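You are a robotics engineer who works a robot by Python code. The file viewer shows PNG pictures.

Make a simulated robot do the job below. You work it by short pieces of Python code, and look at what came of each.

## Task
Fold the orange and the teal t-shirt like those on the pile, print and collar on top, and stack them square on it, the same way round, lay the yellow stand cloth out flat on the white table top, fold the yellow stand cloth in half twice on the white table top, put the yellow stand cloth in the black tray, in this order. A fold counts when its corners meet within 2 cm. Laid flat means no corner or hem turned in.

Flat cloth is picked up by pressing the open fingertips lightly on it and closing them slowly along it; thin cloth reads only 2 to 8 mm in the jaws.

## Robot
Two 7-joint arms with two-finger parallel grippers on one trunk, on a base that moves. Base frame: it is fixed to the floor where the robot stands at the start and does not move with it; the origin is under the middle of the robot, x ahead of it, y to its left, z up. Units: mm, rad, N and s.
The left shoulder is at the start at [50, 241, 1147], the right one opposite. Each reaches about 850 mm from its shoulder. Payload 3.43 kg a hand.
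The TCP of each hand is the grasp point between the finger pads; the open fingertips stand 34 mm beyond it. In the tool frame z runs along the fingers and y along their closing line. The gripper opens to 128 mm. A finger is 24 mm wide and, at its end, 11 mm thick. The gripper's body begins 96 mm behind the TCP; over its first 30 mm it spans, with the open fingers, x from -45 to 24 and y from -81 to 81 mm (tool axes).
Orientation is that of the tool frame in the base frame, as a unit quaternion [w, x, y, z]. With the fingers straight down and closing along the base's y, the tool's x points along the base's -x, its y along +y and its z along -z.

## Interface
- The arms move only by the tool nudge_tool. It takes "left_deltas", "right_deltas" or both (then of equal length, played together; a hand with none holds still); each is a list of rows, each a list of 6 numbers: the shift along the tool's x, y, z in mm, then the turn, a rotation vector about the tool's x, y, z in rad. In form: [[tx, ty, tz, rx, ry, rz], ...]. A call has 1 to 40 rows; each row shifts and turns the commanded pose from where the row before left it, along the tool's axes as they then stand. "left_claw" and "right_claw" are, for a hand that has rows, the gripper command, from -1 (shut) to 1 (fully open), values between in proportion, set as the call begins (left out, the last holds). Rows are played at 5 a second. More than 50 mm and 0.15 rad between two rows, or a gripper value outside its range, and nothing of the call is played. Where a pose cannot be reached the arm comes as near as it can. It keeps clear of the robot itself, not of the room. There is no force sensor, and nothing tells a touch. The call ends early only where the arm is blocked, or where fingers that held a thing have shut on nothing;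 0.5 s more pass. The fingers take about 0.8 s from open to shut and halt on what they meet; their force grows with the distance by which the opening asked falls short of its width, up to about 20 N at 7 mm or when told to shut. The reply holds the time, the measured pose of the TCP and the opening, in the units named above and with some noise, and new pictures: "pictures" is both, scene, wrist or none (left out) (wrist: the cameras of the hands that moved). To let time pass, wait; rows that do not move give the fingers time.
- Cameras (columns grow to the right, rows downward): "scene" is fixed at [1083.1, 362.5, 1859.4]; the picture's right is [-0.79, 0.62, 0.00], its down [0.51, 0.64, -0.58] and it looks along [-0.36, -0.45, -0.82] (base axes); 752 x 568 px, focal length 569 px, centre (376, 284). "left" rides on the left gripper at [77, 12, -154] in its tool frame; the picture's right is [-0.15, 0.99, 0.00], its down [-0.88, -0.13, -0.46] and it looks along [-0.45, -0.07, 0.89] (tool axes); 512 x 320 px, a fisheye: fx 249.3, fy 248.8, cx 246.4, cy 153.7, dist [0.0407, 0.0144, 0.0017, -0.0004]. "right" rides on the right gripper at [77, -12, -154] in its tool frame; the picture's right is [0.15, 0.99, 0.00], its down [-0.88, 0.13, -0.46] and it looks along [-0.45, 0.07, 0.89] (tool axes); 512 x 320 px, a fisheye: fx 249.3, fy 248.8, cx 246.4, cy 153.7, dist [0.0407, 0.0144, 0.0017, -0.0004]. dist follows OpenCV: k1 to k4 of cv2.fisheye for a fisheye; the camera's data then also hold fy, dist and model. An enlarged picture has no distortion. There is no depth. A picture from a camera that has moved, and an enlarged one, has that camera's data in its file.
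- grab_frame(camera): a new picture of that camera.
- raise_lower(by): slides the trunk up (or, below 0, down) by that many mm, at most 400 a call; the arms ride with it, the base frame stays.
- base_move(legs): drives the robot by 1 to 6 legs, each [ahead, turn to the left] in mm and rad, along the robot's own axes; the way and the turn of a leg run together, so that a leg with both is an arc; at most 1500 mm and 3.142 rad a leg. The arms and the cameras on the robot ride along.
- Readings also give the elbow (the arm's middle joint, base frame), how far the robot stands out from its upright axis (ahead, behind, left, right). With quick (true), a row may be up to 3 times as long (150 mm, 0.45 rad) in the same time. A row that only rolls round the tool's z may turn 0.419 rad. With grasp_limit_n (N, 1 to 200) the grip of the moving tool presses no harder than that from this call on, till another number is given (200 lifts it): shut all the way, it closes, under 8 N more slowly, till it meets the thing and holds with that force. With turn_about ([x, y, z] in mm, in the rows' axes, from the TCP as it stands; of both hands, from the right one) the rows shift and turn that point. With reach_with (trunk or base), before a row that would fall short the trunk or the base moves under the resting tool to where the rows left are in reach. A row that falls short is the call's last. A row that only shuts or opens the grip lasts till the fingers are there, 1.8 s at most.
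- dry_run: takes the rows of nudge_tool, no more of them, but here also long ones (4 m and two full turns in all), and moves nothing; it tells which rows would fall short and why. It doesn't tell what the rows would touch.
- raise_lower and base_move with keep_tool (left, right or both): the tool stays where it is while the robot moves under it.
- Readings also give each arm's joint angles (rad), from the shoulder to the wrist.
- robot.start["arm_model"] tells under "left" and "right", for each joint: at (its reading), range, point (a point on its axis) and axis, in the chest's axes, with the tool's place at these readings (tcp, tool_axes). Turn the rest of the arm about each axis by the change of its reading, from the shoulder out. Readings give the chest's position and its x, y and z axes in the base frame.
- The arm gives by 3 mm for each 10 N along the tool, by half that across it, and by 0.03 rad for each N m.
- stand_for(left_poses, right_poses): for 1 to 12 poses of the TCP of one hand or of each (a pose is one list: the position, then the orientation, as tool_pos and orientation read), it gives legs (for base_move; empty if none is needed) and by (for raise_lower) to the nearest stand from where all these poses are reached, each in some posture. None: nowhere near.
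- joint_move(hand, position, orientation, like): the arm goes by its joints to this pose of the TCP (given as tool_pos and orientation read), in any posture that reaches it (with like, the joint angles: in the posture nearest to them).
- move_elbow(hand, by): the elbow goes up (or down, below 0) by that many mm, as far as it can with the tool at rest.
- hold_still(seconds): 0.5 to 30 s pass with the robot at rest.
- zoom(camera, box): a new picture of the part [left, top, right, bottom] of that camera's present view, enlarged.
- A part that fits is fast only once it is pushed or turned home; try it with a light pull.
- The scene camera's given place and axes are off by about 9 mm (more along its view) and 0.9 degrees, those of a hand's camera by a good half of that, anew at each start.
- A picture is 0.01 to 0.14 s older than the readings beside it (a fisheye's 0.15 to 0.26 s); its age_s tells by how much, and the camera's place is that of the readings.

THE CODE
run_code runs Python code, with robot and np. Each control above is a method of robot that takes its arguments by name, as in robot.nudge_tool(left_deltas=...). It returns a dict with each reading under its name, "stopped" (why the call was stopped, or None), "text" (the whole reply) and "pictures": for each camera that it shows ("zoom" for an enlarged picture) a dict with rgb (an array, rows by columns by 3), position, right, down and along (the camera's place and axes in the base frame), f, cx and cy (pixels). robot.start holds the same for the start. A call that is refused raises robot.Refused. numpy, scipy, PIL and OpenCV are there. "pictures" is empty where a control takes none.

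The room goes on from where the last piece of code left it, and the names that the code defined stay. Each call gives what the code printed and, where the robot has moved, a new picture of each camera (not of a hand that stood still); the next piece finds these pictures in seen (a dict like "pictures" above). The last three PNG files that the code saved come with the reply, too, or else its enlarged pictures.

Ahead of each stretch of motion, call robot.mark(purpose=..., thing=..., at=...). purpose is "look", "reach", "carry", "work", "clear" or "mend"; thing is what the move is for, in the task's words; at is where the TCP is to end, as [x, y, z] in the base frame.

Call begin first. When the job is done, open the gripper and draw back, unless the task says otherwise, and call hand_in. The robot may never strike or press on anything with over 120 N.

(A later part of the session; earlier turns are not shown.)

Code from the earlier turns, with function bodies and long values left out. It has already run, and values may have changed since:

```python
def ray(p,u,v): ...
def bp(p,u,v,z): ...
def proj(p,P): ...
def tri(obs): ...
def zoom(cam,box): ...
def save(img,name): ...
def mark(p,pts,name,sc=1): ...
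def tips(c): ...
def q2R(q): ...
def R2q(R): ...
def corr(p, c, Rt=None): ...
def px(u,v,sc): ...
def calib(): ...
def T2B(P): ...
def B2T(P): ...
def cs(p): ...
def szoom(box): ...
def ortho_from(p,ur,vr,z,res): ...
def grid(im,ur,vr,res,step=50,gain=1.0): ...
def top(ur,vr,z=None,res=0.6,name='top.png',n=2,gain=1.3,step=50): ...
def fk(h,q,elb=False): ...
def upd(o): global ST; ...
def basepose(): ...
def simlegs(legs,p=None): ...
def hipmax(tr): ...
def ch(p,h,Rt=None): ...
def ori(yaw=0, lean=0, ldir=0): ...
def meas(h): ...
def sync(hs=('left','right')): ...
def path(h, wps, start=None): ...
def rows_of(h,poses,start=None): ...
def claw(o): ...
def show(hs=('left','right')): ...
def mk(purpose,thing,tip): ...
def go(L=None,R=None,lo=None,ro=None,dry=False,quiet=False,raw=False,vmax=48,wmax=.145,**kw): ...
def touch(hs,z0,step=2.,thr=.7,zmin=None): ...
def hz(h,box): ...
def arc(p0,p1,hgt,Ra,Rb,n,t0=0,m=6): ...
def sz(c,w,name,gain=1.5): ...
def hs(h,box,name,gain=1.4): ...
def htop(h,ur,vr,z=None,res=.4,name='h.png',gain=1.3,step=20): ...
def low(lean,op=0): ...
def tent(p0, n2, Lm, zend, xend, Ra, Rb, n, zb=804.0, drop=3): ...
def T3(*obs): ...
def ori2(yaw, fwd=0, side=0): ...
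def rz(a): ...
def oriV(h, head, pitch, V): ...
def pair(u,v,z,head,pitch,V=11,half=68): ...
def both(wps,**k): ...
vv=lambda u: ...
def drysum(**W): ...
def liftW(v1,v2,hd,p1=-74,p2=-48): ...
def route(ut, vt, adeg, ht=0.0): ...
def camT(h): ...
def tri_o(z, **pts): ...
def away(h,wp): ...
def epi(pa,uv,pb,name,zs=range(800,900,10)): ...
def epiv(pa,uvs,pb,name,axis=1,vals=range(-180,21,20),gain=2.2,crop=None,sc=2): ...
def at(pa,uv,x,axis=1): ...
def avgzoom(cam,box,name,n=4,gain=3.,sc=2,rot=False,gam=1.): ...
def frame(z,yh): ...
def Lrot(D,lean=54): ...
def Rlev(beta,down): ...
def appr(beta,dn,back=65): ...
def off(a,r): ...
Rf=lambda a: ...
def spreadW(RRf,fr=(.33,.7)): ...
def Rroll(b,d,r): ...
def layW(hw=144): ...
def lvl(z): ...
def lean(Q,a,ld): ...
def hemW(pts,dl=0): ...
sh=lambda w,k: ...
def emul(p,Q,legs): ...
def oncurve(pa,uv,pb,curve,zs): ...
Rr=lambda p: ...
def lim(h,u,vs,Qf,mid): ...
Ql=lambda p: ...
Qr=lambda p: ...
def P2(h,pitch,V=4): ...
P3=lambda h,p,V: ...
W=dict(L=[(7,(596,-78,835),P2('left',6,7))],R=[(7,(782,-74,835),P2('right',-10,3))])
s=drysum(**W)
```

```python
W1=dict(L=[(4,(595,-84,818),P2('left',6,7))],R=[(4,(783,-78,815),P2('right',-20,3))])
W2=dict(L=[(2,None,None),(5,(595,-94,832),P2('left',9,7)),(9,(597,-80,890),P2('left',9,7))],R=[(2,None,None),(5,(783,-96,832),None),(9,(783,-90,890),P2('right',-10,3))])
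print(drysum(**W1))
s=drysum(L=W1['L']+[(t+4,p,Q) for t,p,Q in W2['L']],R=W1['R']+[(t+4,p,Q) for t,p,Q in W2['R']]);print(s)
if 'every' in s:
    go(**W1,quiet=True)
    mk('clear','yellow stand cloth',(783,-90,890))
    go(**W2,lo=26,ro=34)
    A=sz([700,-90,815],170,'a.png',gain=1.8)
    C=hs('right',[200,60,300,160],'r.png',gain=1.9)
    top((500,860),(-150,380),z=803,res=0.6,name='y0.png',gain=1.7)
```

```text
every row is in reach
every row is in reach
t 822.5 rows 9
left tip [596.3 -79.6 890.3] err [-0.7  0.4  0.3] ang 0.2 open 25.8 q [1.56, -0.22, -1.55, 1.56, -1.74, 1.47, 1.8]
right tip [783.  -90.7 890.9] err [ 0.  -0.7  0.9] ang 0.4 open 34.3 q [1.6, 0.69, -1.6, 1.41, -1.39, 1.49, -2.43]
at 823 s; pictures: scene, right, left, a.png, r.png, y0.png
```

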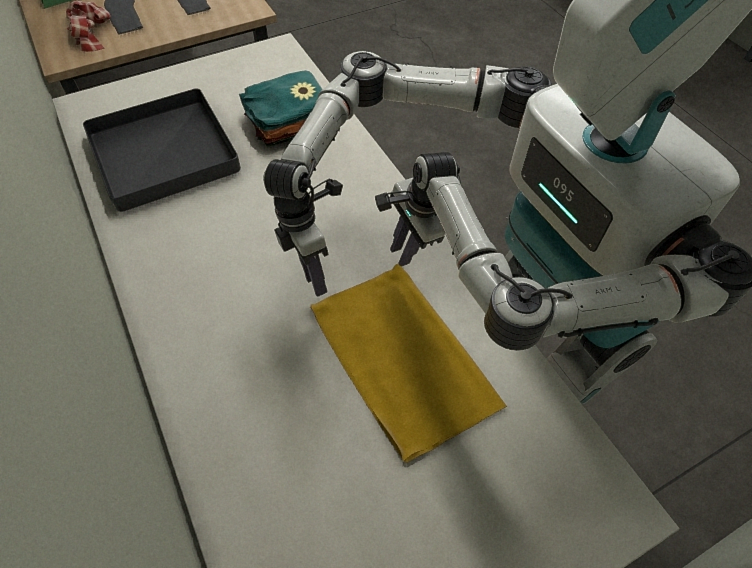

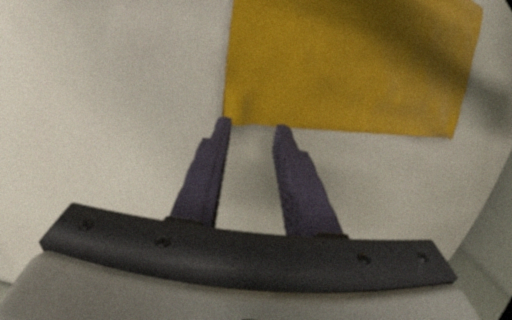

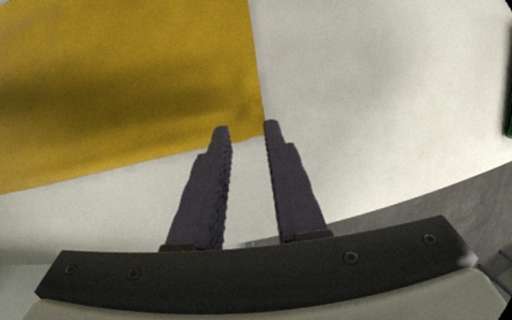

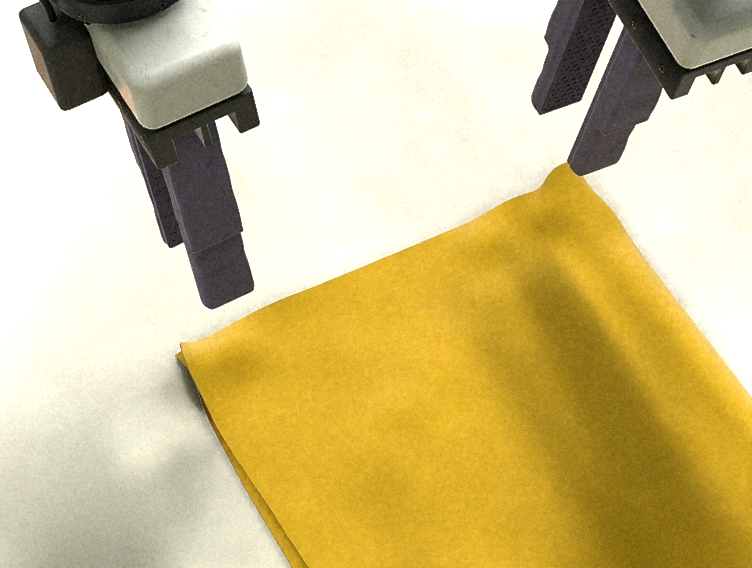

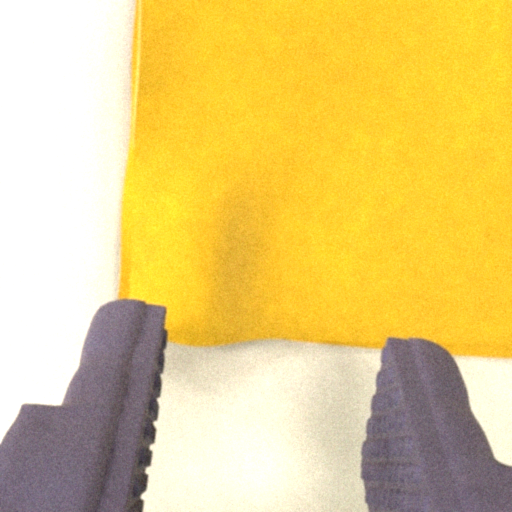

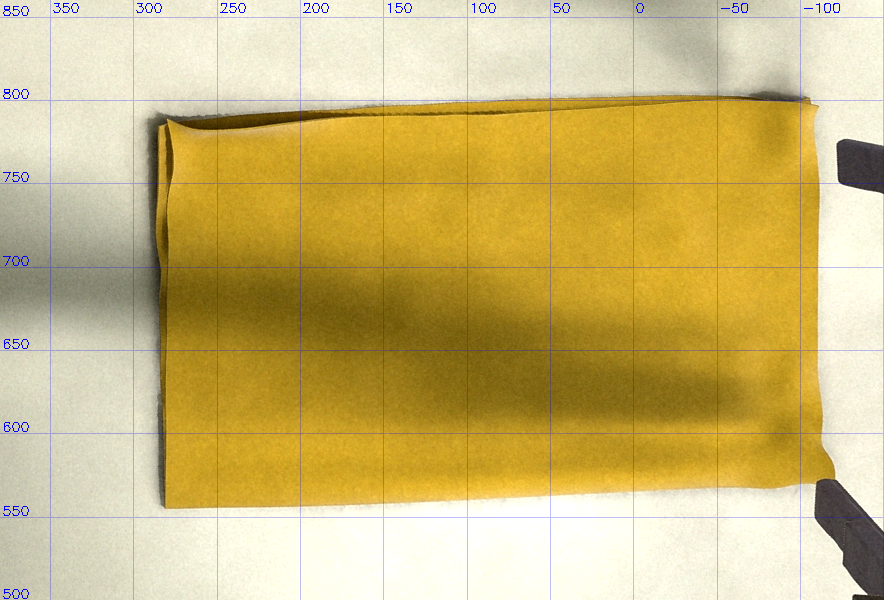

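```python
show()
top((480,900),(-200,400),z=803,res=0.7,name='a.png',gain=1.8)
```

```text
left tip [596.3 -79.6 890.3] err [-0.7  0.4  0.3] ang 0.2 open 25.8 q [1.56, -0.22, -1.55, 1.56, -1.74, 1.47, 1.8]
right tip [783.  -90.7 890.9] err [ 0.  -0.7  0.9] ang 0.4 open 34.3 q [1.6, 0.69, -1.6, 1.41, -1.39, 1.49, -2.43]
at 823 s; pictures: a.png
```

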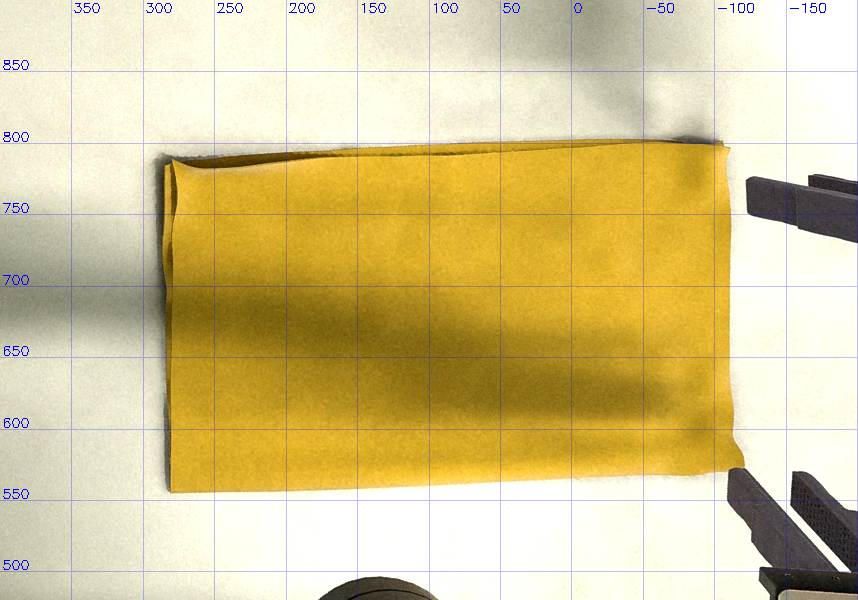

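```python
from PIL import Image
o=robot.grab_frame(camera='scene');Image.fromarray(o['pictures']['scene']['rgb']).save('s.png')
sz([780,280,805],110,'b.png',1.8)
sz([570,280,805],110,'c.png',1.8)
```

```text
at 823 s; pictures: s.png, b.png, c.png
```

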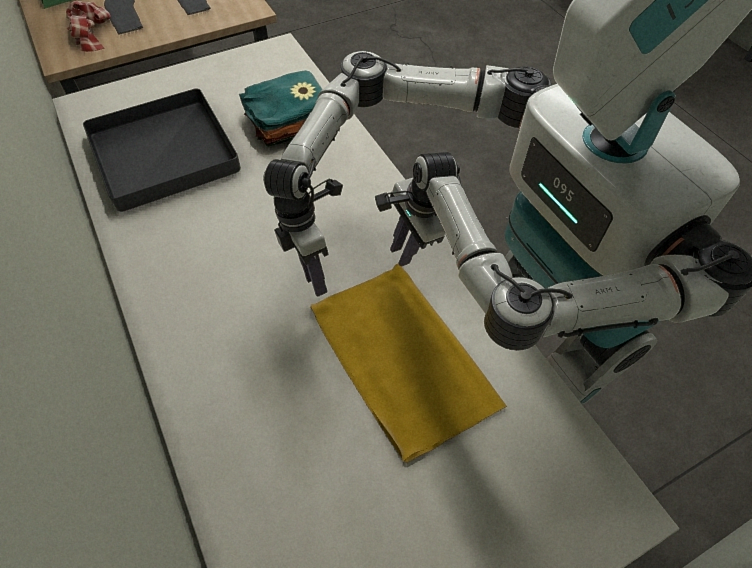

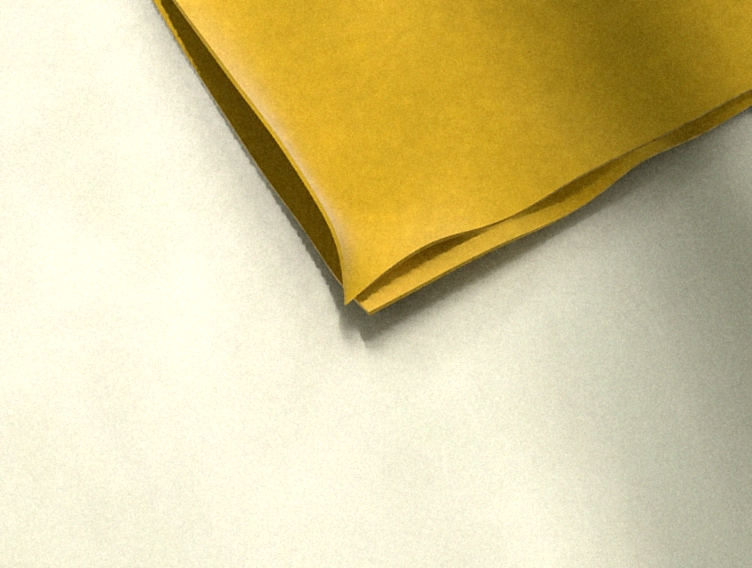

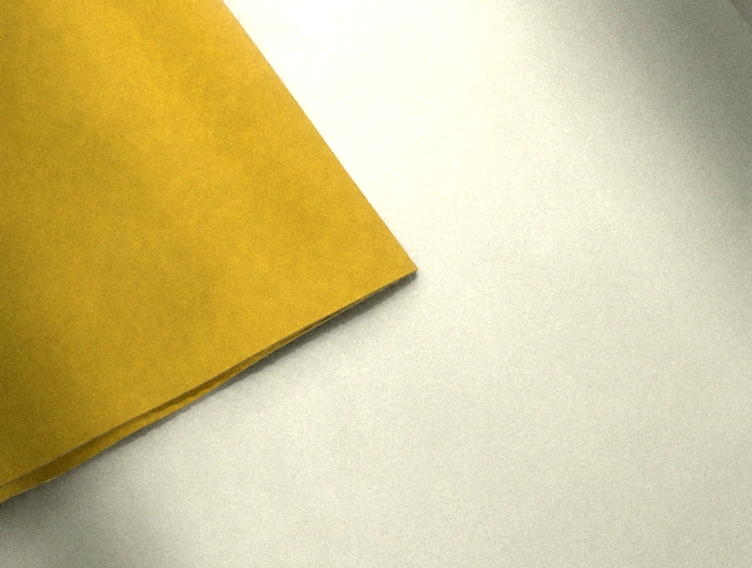

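```python
HD=-88.5
def P4(h,pitch,V): return oriV(h,HD,pitch,V)
W=both([(6,690,-15,905,45,0),(12,690,75,910,0,0),(18,680,175,895,-45,0)],V=5,half=108)
W['L'].append((25,(765,274,836),P4('left',0,4)));W['R'].append((25,(577,265,836),P4('right',0,3)))
print(drysum(**W))
W2={'L':W['L']+[(28,(765,274,804),None),(36,(765,295,1000),P4('left',14,4)),(42,(768,170,950),P4('left',14,4)),(48,(770,75,826),P4('left',14,4))],
    'R':W['R']+[(28,(577,265,804),None),(36,(577,290,1000),P4('right',14,3)),(42,(580,165,950),P4('right',14,3)),(48,(582,70,826),P4('right',14,3))]}
print(drysum(**W2))
```

```text
every row is in reach
every row is in reach
at 823 s; pictures: scene
```

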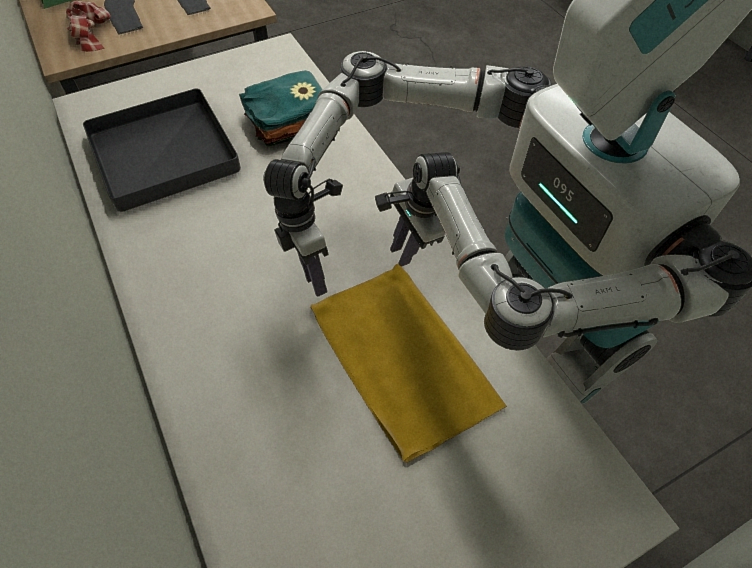

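```python
mk('reach','yellow stand cloth',(765,274,836))
go(**W,lo=26,ro=38)
htop('left',(700,830),(220,330),z=806,res=.2,name='a.png',gain=1.8,step=10)
htop('right',(530,640),(210,320),z=804,res=.2,name='b.png',gain=1.8,step=10)
sz([775,278,812],110,'c.png',1.8)
```

```text
t 828.0 rows 25
left tip [765.3 273.5 836.1] err [ 0.3 -0.5  0.1] ang 0.2 open 25.8 q [1.46, 0.56, -1.54, 1.44, -1.61, 1.57, -2.23]
right tip [575.8 265.2 834.7] err [-1.2  0.2 -1.3] ang 0.3 open 38.1 q [1.66, -0.31, -1.79, 1.47, -1.51, 1.35, 1.74]
at 828 s; pictures: scene, right, left, a.png, b.png, c.png
```

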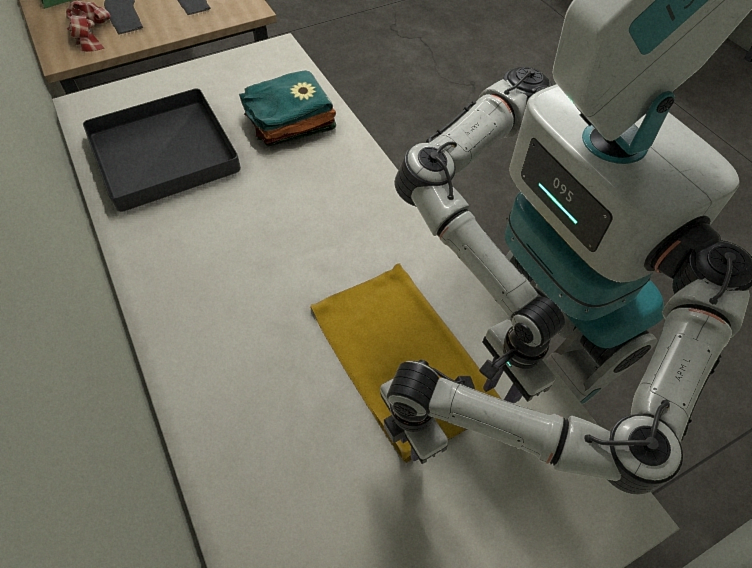

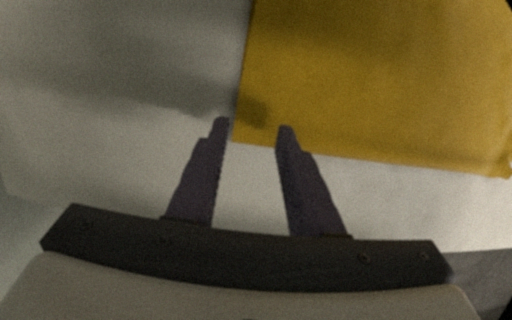

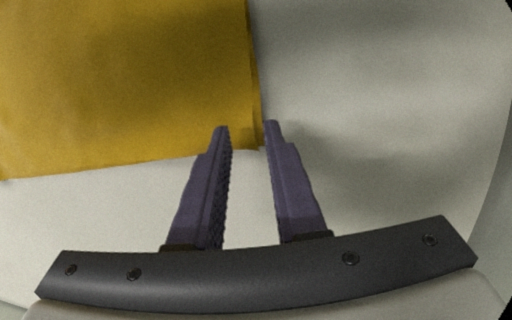

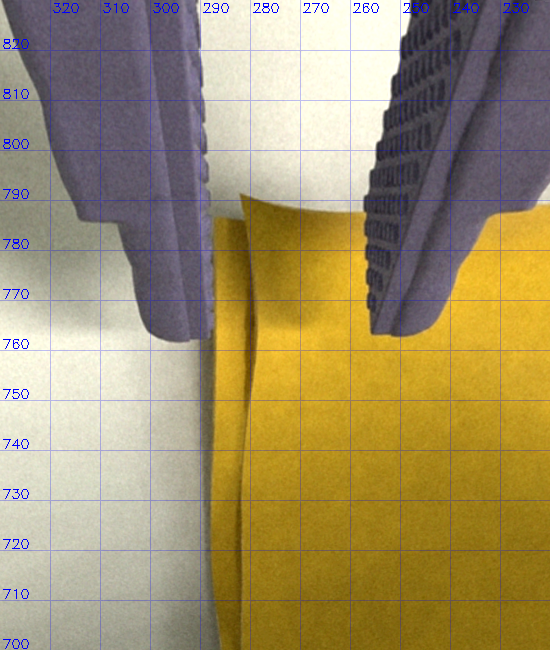

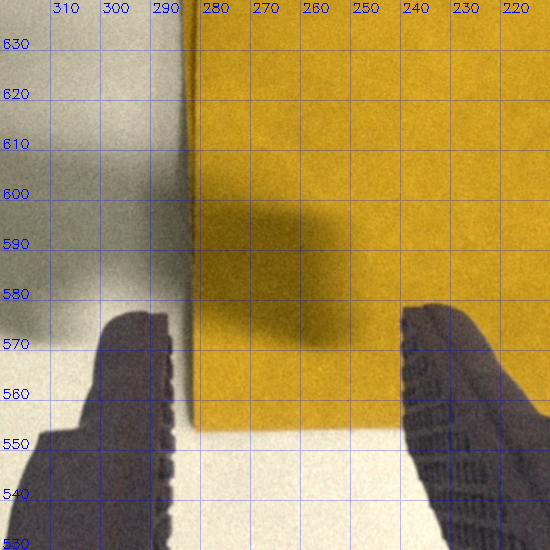

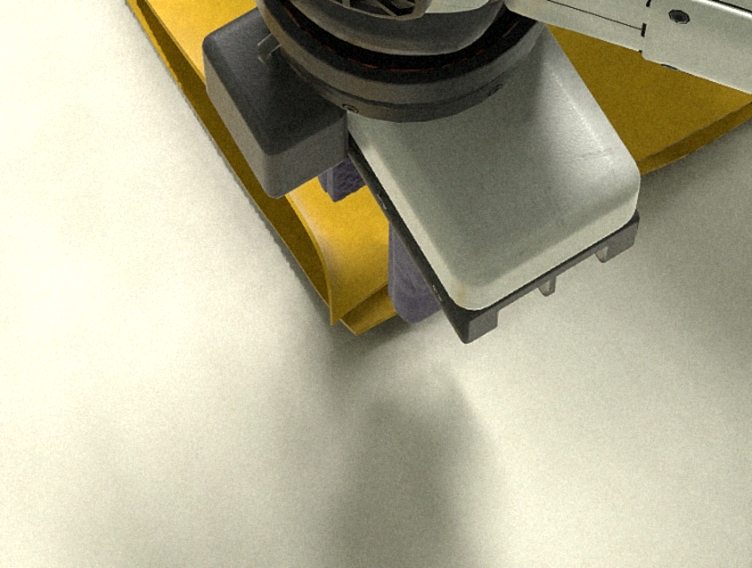

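```python
mk('reach','yellow stand cloth',(766,276.5,803.5))
go(L=[(2,(766,276.5,818),None),(5,(766,276.5,803.7),None)],R=[(2,(574,265.5,818),None),(5,(574,265.5,803.6),None)],lo=29)
htop('left',(710,810),(230,320),z=806,res=.18,name='a.png',gain=1.8,step=10)
htop('right',(540,640),(220,310),z=804,res=.18,name='b.png',gain=1.8,step=10)
sz([775,278,808],90,'c.png',1.8)
```

```text
t 829.4 rows 5
left tip [766.2 276.2 804.4] err [ 0.2 -0.3  0.7] ang 0.2 open 28.6 q [1.41, 0.56, -1.58, 1.41, -1.64, 1.5, -2.25]
right tip [573.4 265.2 803.7] err [-0.6 -0.3  0.1] ang 0.4 open 38.1 q [1.5, -0.3, -1.78, 1.45, -1.67, 1.39, 1.75]
at 829 s; pictures: scene, right, left, a.png, b.png, c.png
```

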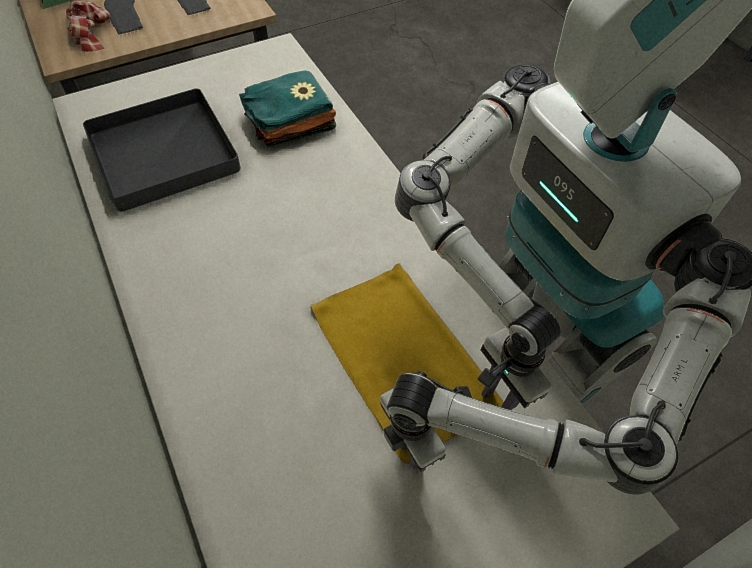

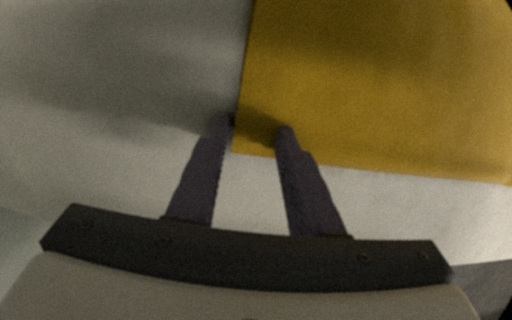

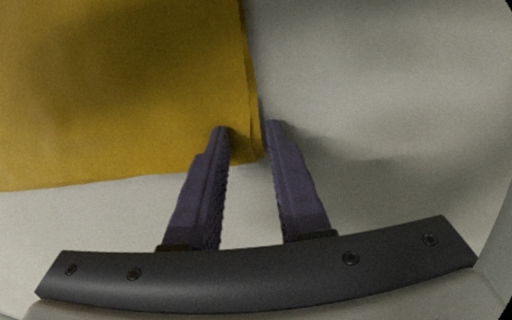

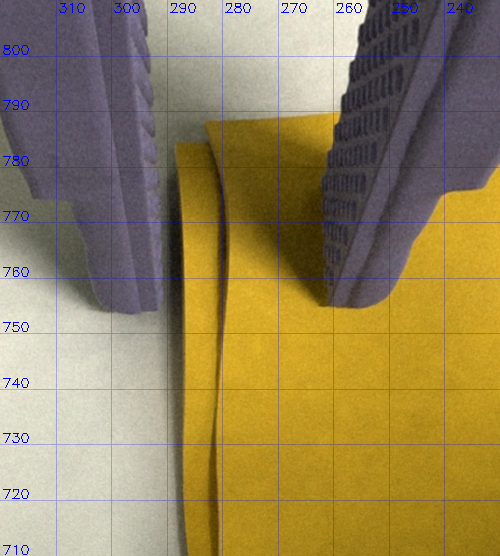

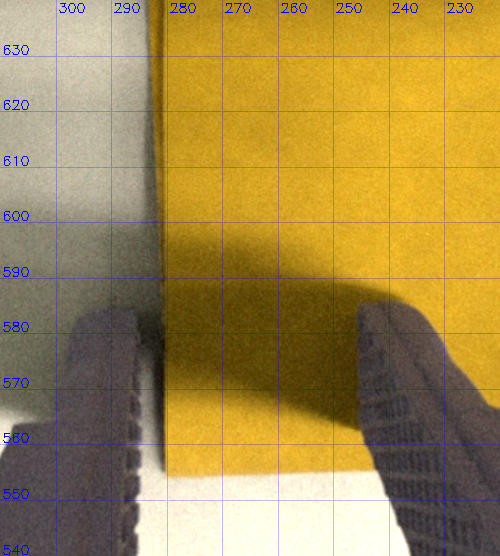

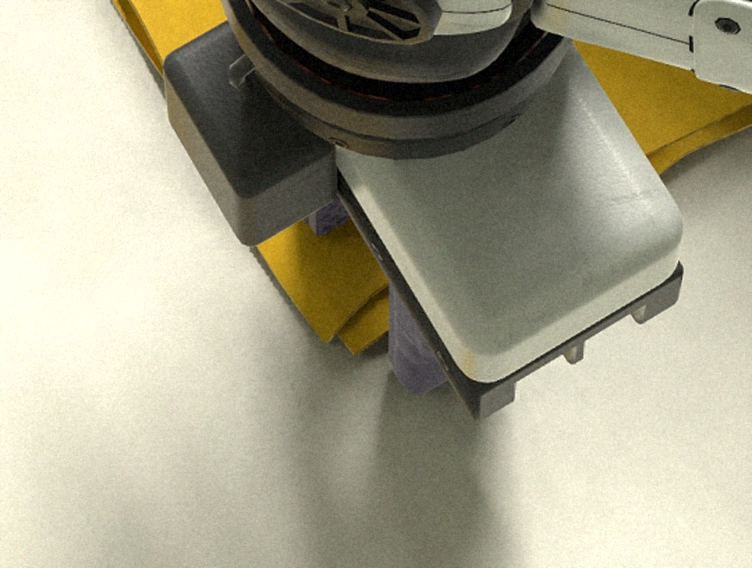

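```python
mk('work','yellow stand cloth',(766,276.5,803.3))
go(L=[(1,(766,276.5,803.2),None),(7,None,None)],R=[(1,(574,265.5,802.7),None),(7,None,None)],lo=0,ro=0,grasp_limit_n=7)
htop('left',(710,810),(230,320),z=810,res=.18,name='a.png',gain=1.8,step=10)
htop('right',(540,640),(220,310),z=810,res=.18,name='b.png',gain=1.8,step=10)
sz([775,278,808],90,'c.png',1.8)
```

```text
t 833.6 rows 7
left tip [765.5 275.9 804.4] err [-0.5 -0.6  1.2] ang 0.3 open 3.1 q [1.41, 0.56, -1.58, 1.43, -1.64, 1.49, -2.24]
right tip [573.7 265.  803.6] err [-0.3 -0.5  0.9] ang 0.4 open 5.4 q [1.5, -0.3, -1.78, 1.45, -1.66, 1.39, 1.75]
at 834 s; pictures: scene, right, left, a.png, b.png, c.png
```

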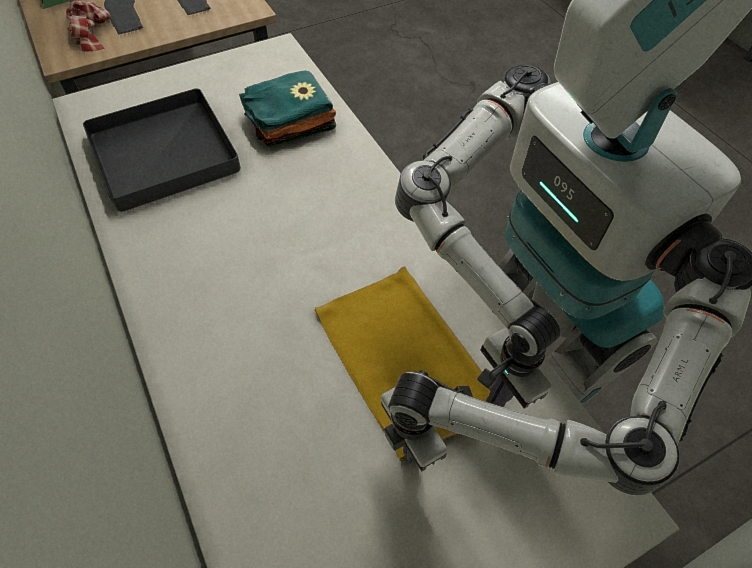

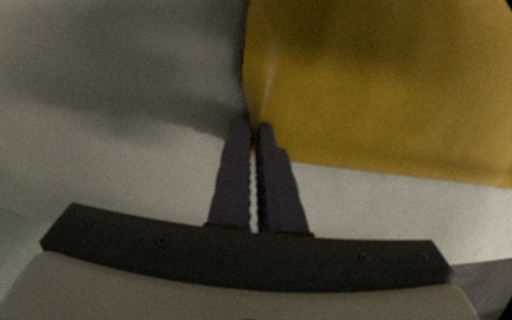

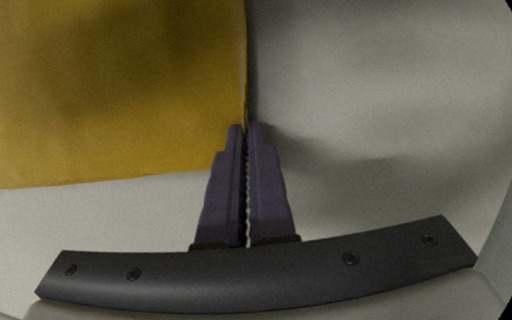

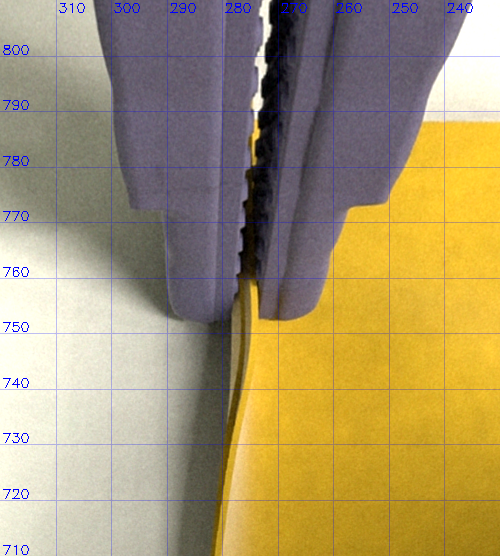

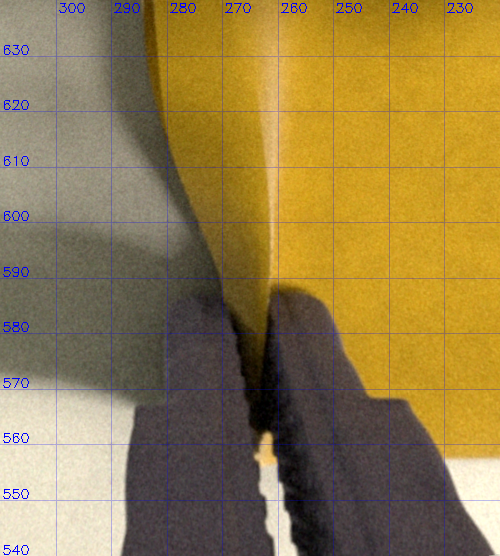

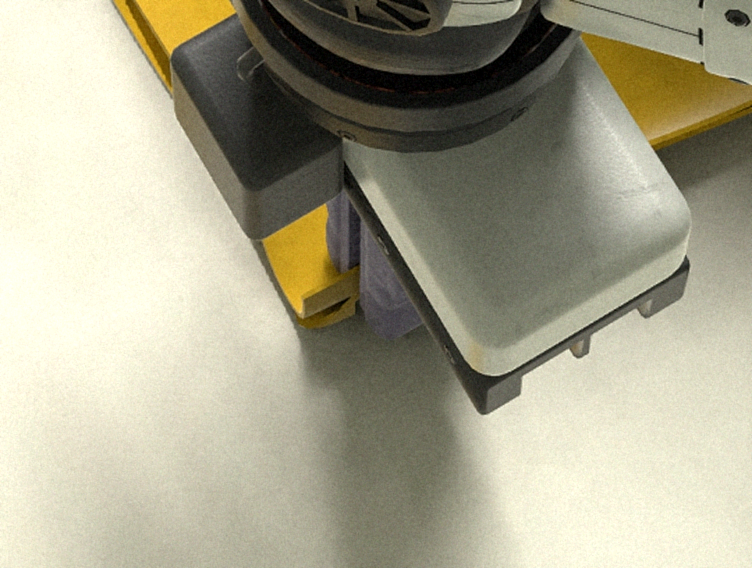

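```python
mk('work','yellow stand cloth',(765,280,860))
go(L=[(2,None,None),(7,(765,280,860),P4('left',5,4))],R=[(2,None,None),(7,(575,276,860),P4('right',5,3))],lo=0,ro=0,grasp_limit_n=18)
hs('left',[190,80,300,170],'a.png',1.8)
hs('right',[200,80,310,170],'b.png',1.8)
sz([775,275,850],110,'c.png',1.8)
```

```text
t 835.5 rows 7
left tip [765.2 279.9 860.8] err [ 0.2 -0.1  0.8] ang 0.2 open 2.7 q [1.52, 0.52, -1.57, 1.43, -1.61, 1.65, -2.2]
right tip [574.8 275.8 858.9] err [-0.2 -0.2 -1.1] ang 0.4 open 4.8 q [1.58, -0.25, -1.67, 1.53, -1.62, 1.4, 1.76]
at 835 s; pictures: scene, right, left, a.png, b.png, c.png
```

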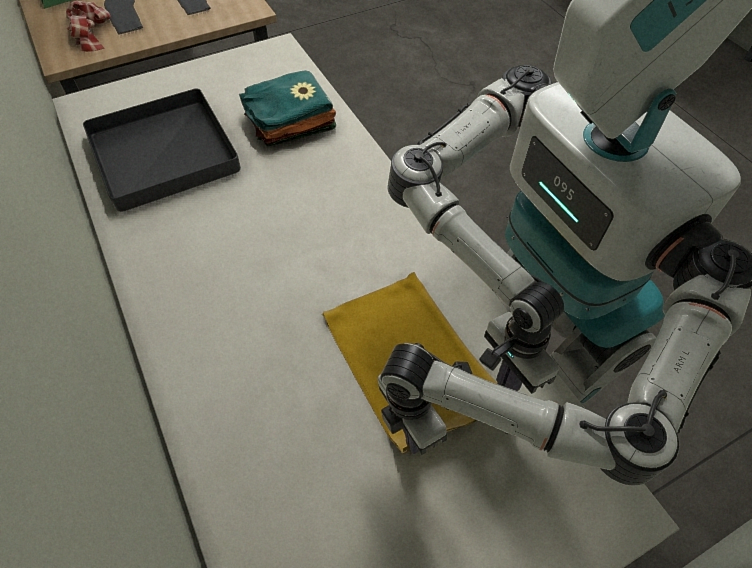

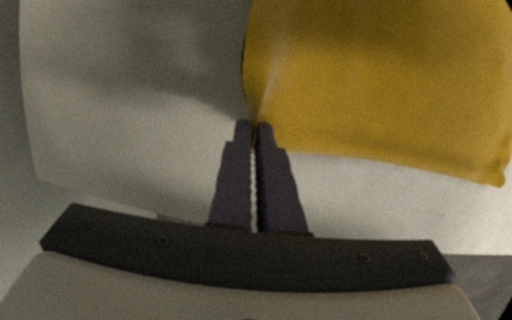

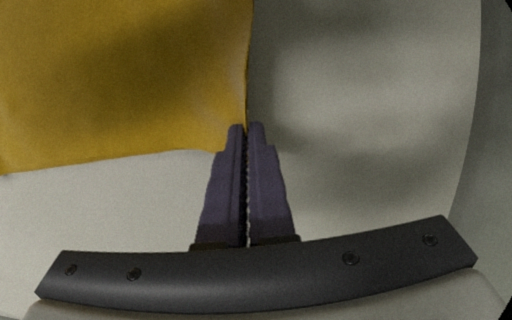

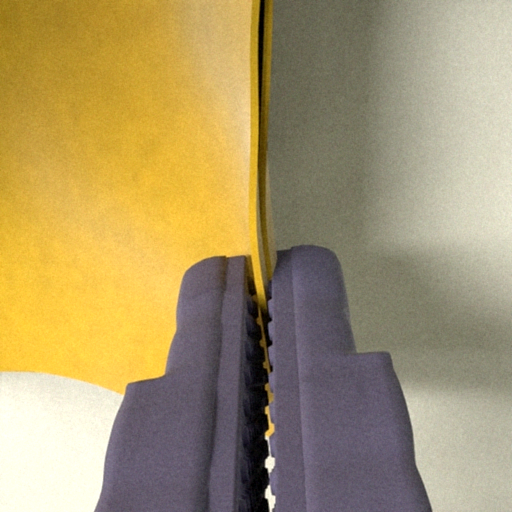

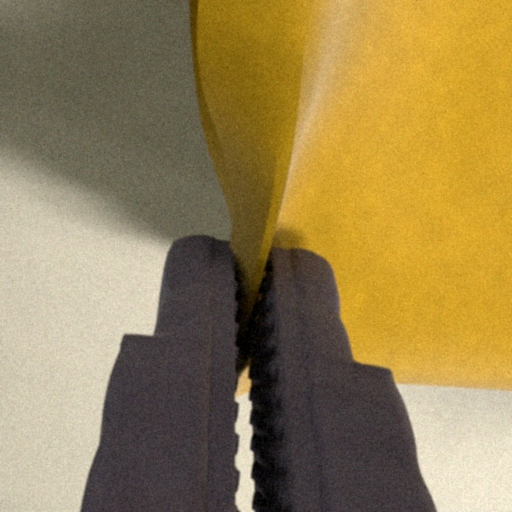

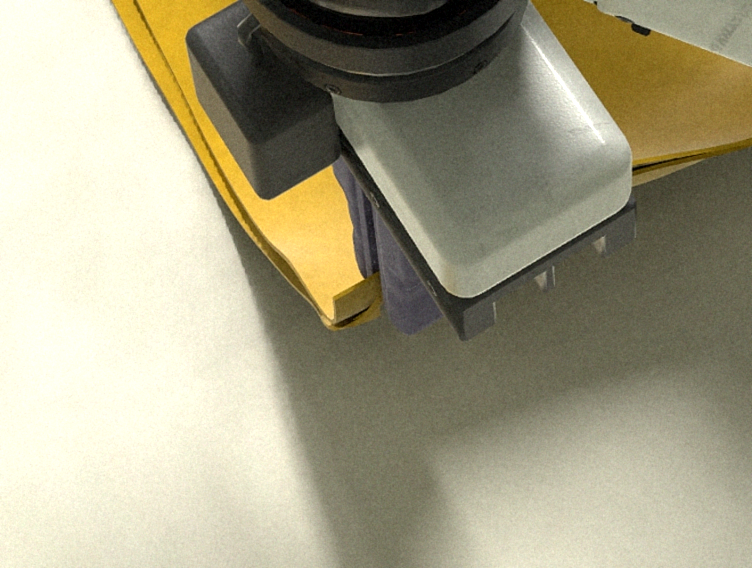

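```python
mk('work','yellow stand cloth',(765,298,1000))
W=dict(L=[(5,(764,296,930),P4('left',10,4)),(11,(764,300,1000),P4('left',14,4))],R=[(5,(575,290,930),P4('right',10,3)),(11,(575,292,1000),P4('right',14,3))])
print(drysum(**W))
go(**W)
top((480,900),(-100,400),z=803,res=0.6,name='a.png',gain=1.8)
hs('left',[190,80,300,170],'b.png',1.8)
```

```text
every row is in reach
t 837.9 rows 11
left tip [ 764.1  298.8 1000.5] err [ 0.1 -1.2  0.5] ang 0.2 open 2.7 q [1.94, 0.43, -1.79, 1.34, -1.32, 1.82, -2.23]
right tip [574.6 292.3 998.8] err [-0.4  0.3 -1.2] ang 0.4 open 4.8 q [1.76, -0.17, -1.38, 1.57, -1.47, 1.5, 1.75]
at 838 s; pictures: scene, right, left, a.png, b.png
```

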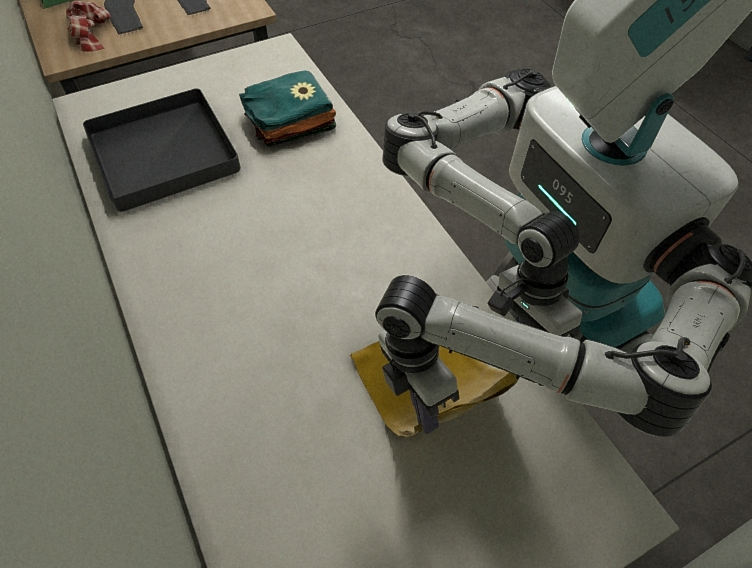

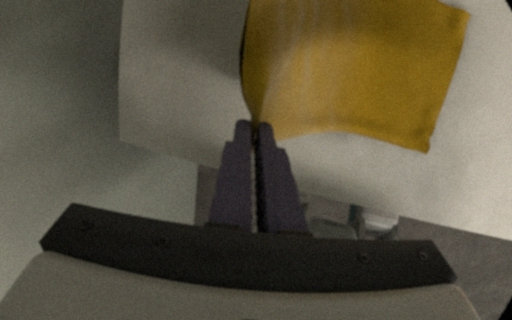

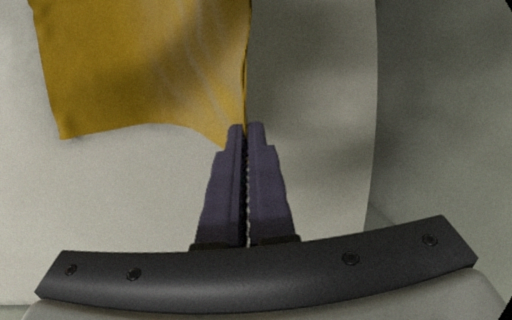

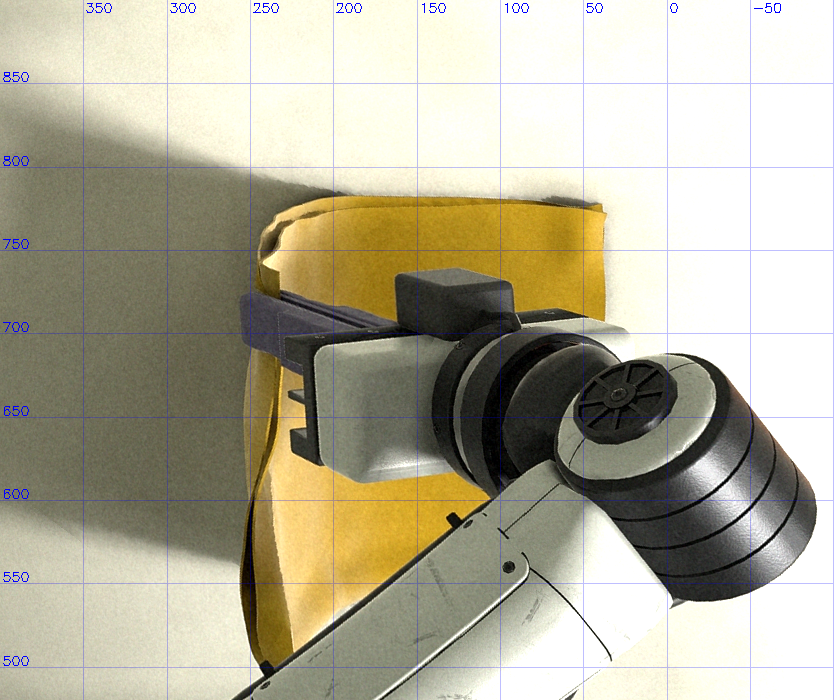

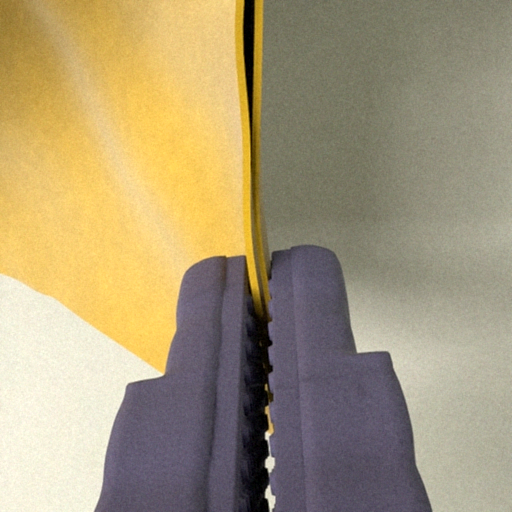

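```python
htop('right',(500,830),(-10,300),z=804,res=.45,name='a.png',gain=1.8,step=20)
htop('left',(500,830),(-10,300),z=804,res=.45,name='b.png',gain=1.8,step=20)
sz([775,240,900],260,'c.png',1.8)
```

```text
at 838 s; pictures: a.png, b.png, c.png
```

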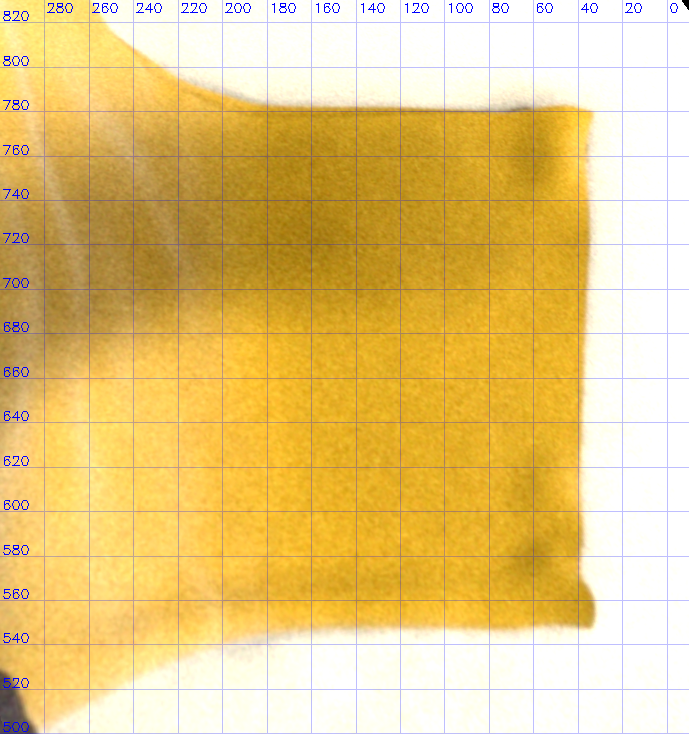

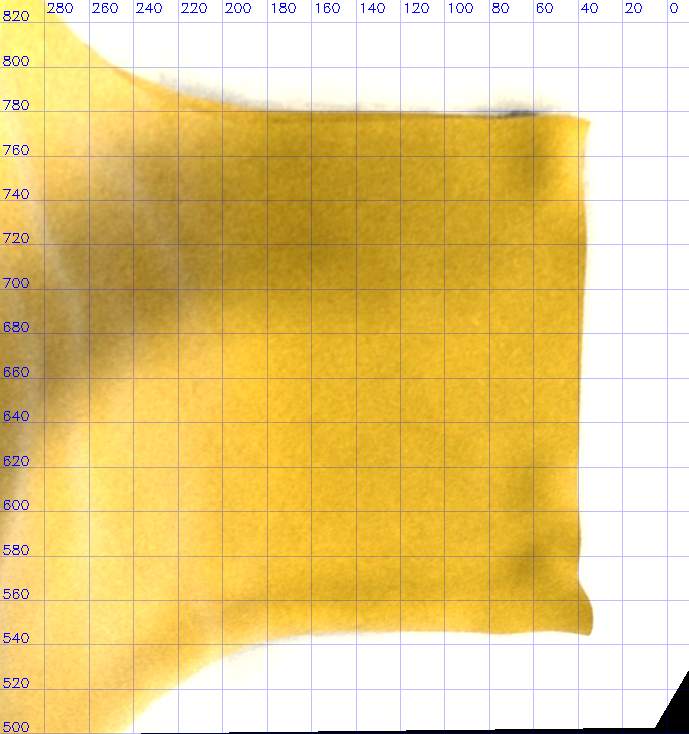

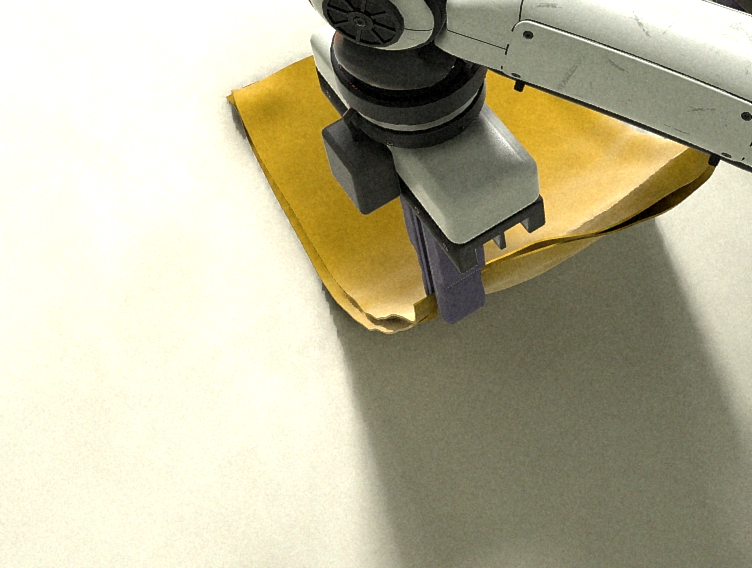

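```python
HD=-90
mk('work','yellow stand cloth',(757,100,858))
W=dict(L=[(4,(761,235,985),P4('left',14,4)),(9,(758,160,918),P4('left',16,4)),(14,(757,100,858),P4('left',16,4))],
       R=[(4,(572,238,980),P4('right',14,3)),(9,(569,168,913),P4('right',18,3)),(14,(568,110,855),P4('right',20,3))])
print(drysum(**W))
go(**W)
htop('right',(500,830),(-10,300),z=806,res=.45,name='a.png',gain=1.8,step=20)
top((480,900),(-100,400),z=806,res=0.6,name='b.png',gain=1.8)
sz([775,140,830],260,'c.png',1.8)
```

```text
every row is in reach
t 841.4 rows 14
left tip [756.3  99.7 857.8] err [-0.7 -0.3 -0.2] ang 0.2 open 2.7 q [1.64, -0.17, -1.84, 0.9, -1.41, 1.67, -2.09]
right tip [567.8 110.  854. ] err [-0.2 -0.  -1. ] ang 0.4 open 4.8 q [1.44, 0.54, -1.6, 2.26, -1.82, 1.24, 1.74]
at 841 s; pictures: scene, right, left, a.png, b.png, c.png
```

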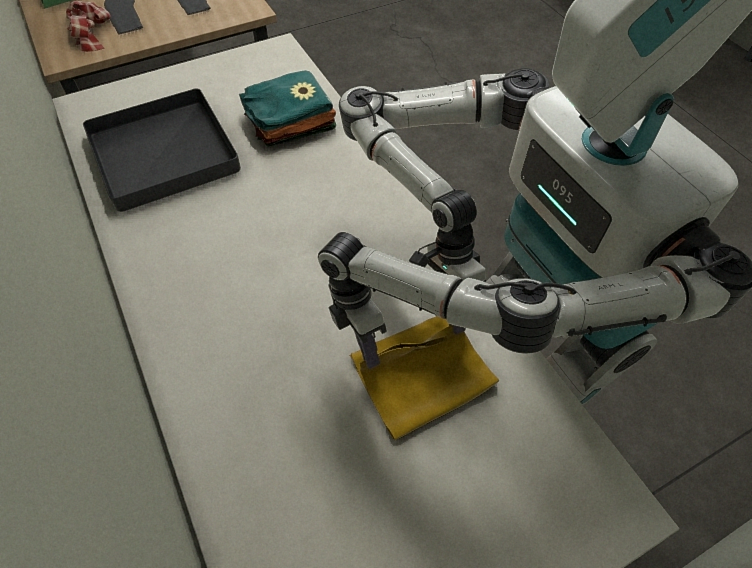

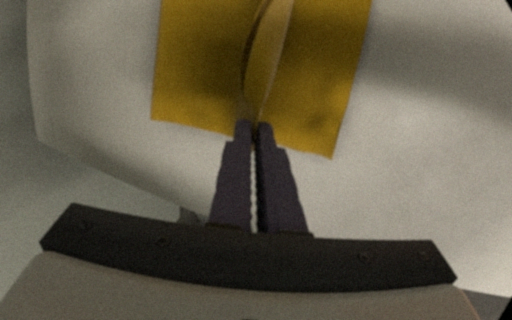

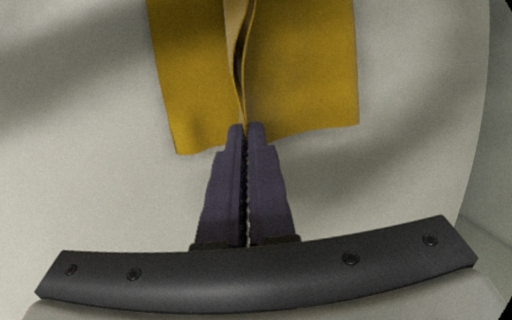

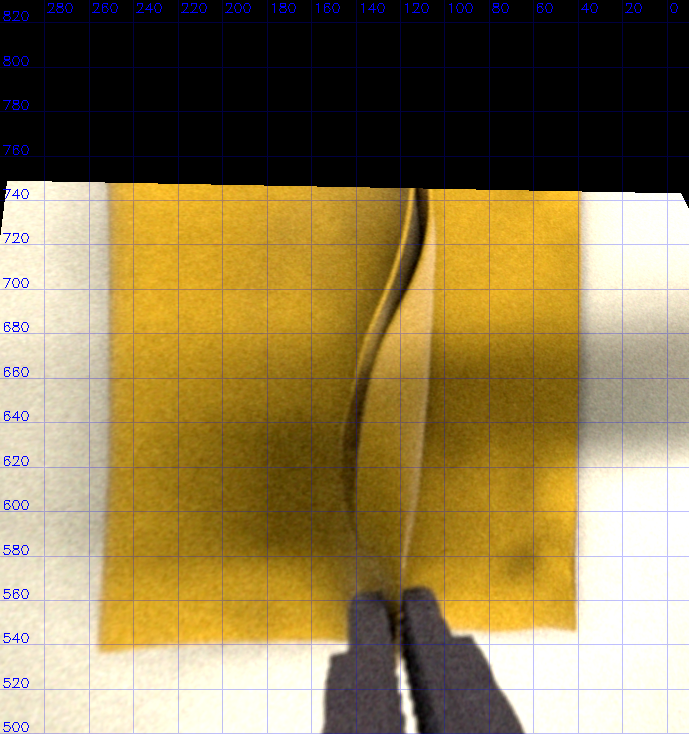

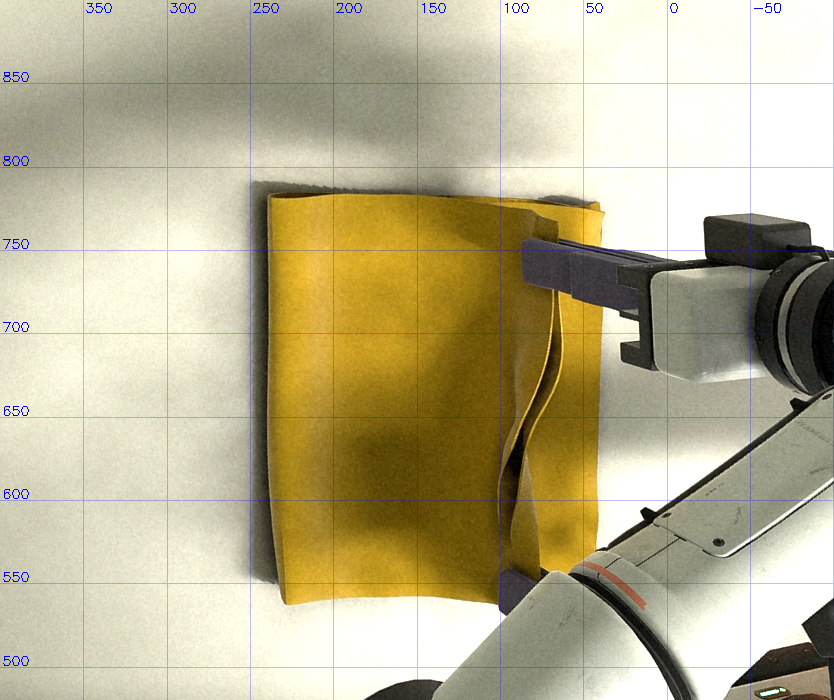

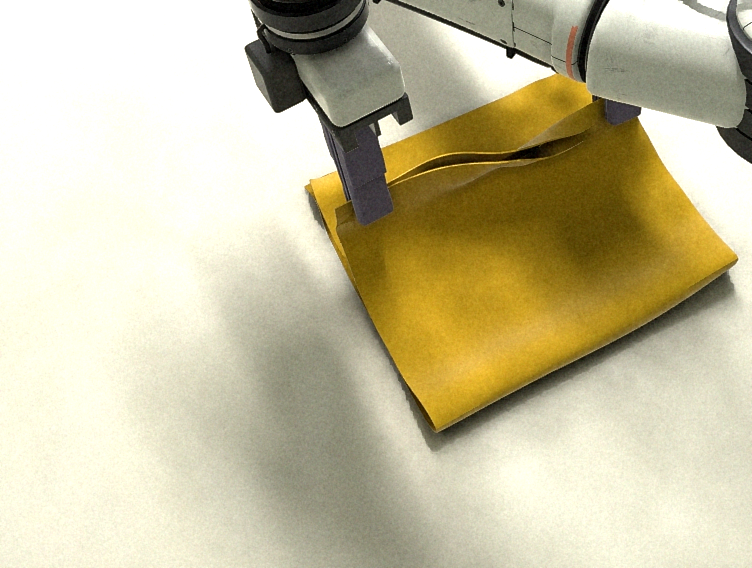

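```python
mk('work','yellow stand cloth',(755,62,823))
W=dict(L=[(6,(755,62,823),P4('left',16,4))],R=[(6,(569,77,826),P4('right',27,3))])
print(drysum(**W))
go(**W)
htop('right',(510,700),(0,270),z=812,res=.33,name='a.png',gain=1.8,step=20)
htop('left',(650,830),(0,270),z=812,res=.33,name='b.png',gain=1.8,step=20)
sz([770,70,815],130,'c.png',1.8)
```

```text
left hand would fall short: row 5 (row 5: the arm would meet the robot's body; short by 7.0 mm and 0.0 rad
t: 842.8
left_tool_pos: [756.8, -72.5, 862.2]
left_orientation: [-0.022, 0.082, 0.986, 0.142]
left_opening: 2.7
left_joint angles: [1.571, -0.307, -1.869, 0.71, -1.435, 1.651, -2.131]
left_elbow: [629.0, 125.0, 1141.0]
left hand out of reach, approached as far as the arm can: row 5 (row 5: the arm would meet the robot's body; short by 7.0 mm and 0.0 rad)
right_tool_pos: [570.1, -35.2, 857.2]
right_orientation: [-0.218, 0.971, -0.088, 0.042]
right_opening: 4.8
right_joint angles: [1.328, 0.761, -1.632, 2.321, -1.908, 1.08, 1.592]
right_elbow: [471.0, -425.0, 1089.0]
left joints allow a turn about the tool's z of: [0.873, -0.698]
right joints allow a turn about the tool's z of: [1.92, -5.236]
trunk travel left (down, up): [-319.0, 82.0]
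robot x, y, heading: [272.2, 56.9, -0.176]
stands out: [570.0, 280.0, 300.0, 500.0]
chest position: [271.6, 57.5, 1147.4]
chest axes: [[0.9845, -0.1751, -0.0001], [0.1751, 0.9845, 0.0002], [0.0001, -0.0002, 1.0]]
t 842.8 rows 6
left tip [755.6  69.6 830.6] err [0.6 7.6 7.6] ang 0.1 open 2.7 q [1.57, -0.31, -1.87, 0.71, -1.44, 1.65, -2.13]
right tip [569.   78.9 827.5] err [0.  1.9 1.5] ang 1.6 open 4.8 q [1.33, 0.76, -1.63, 2.32, -1.91, 1.08, 1.59]
at 843 s; pictures: scene, right, left, a.png, b.png, c.png
```

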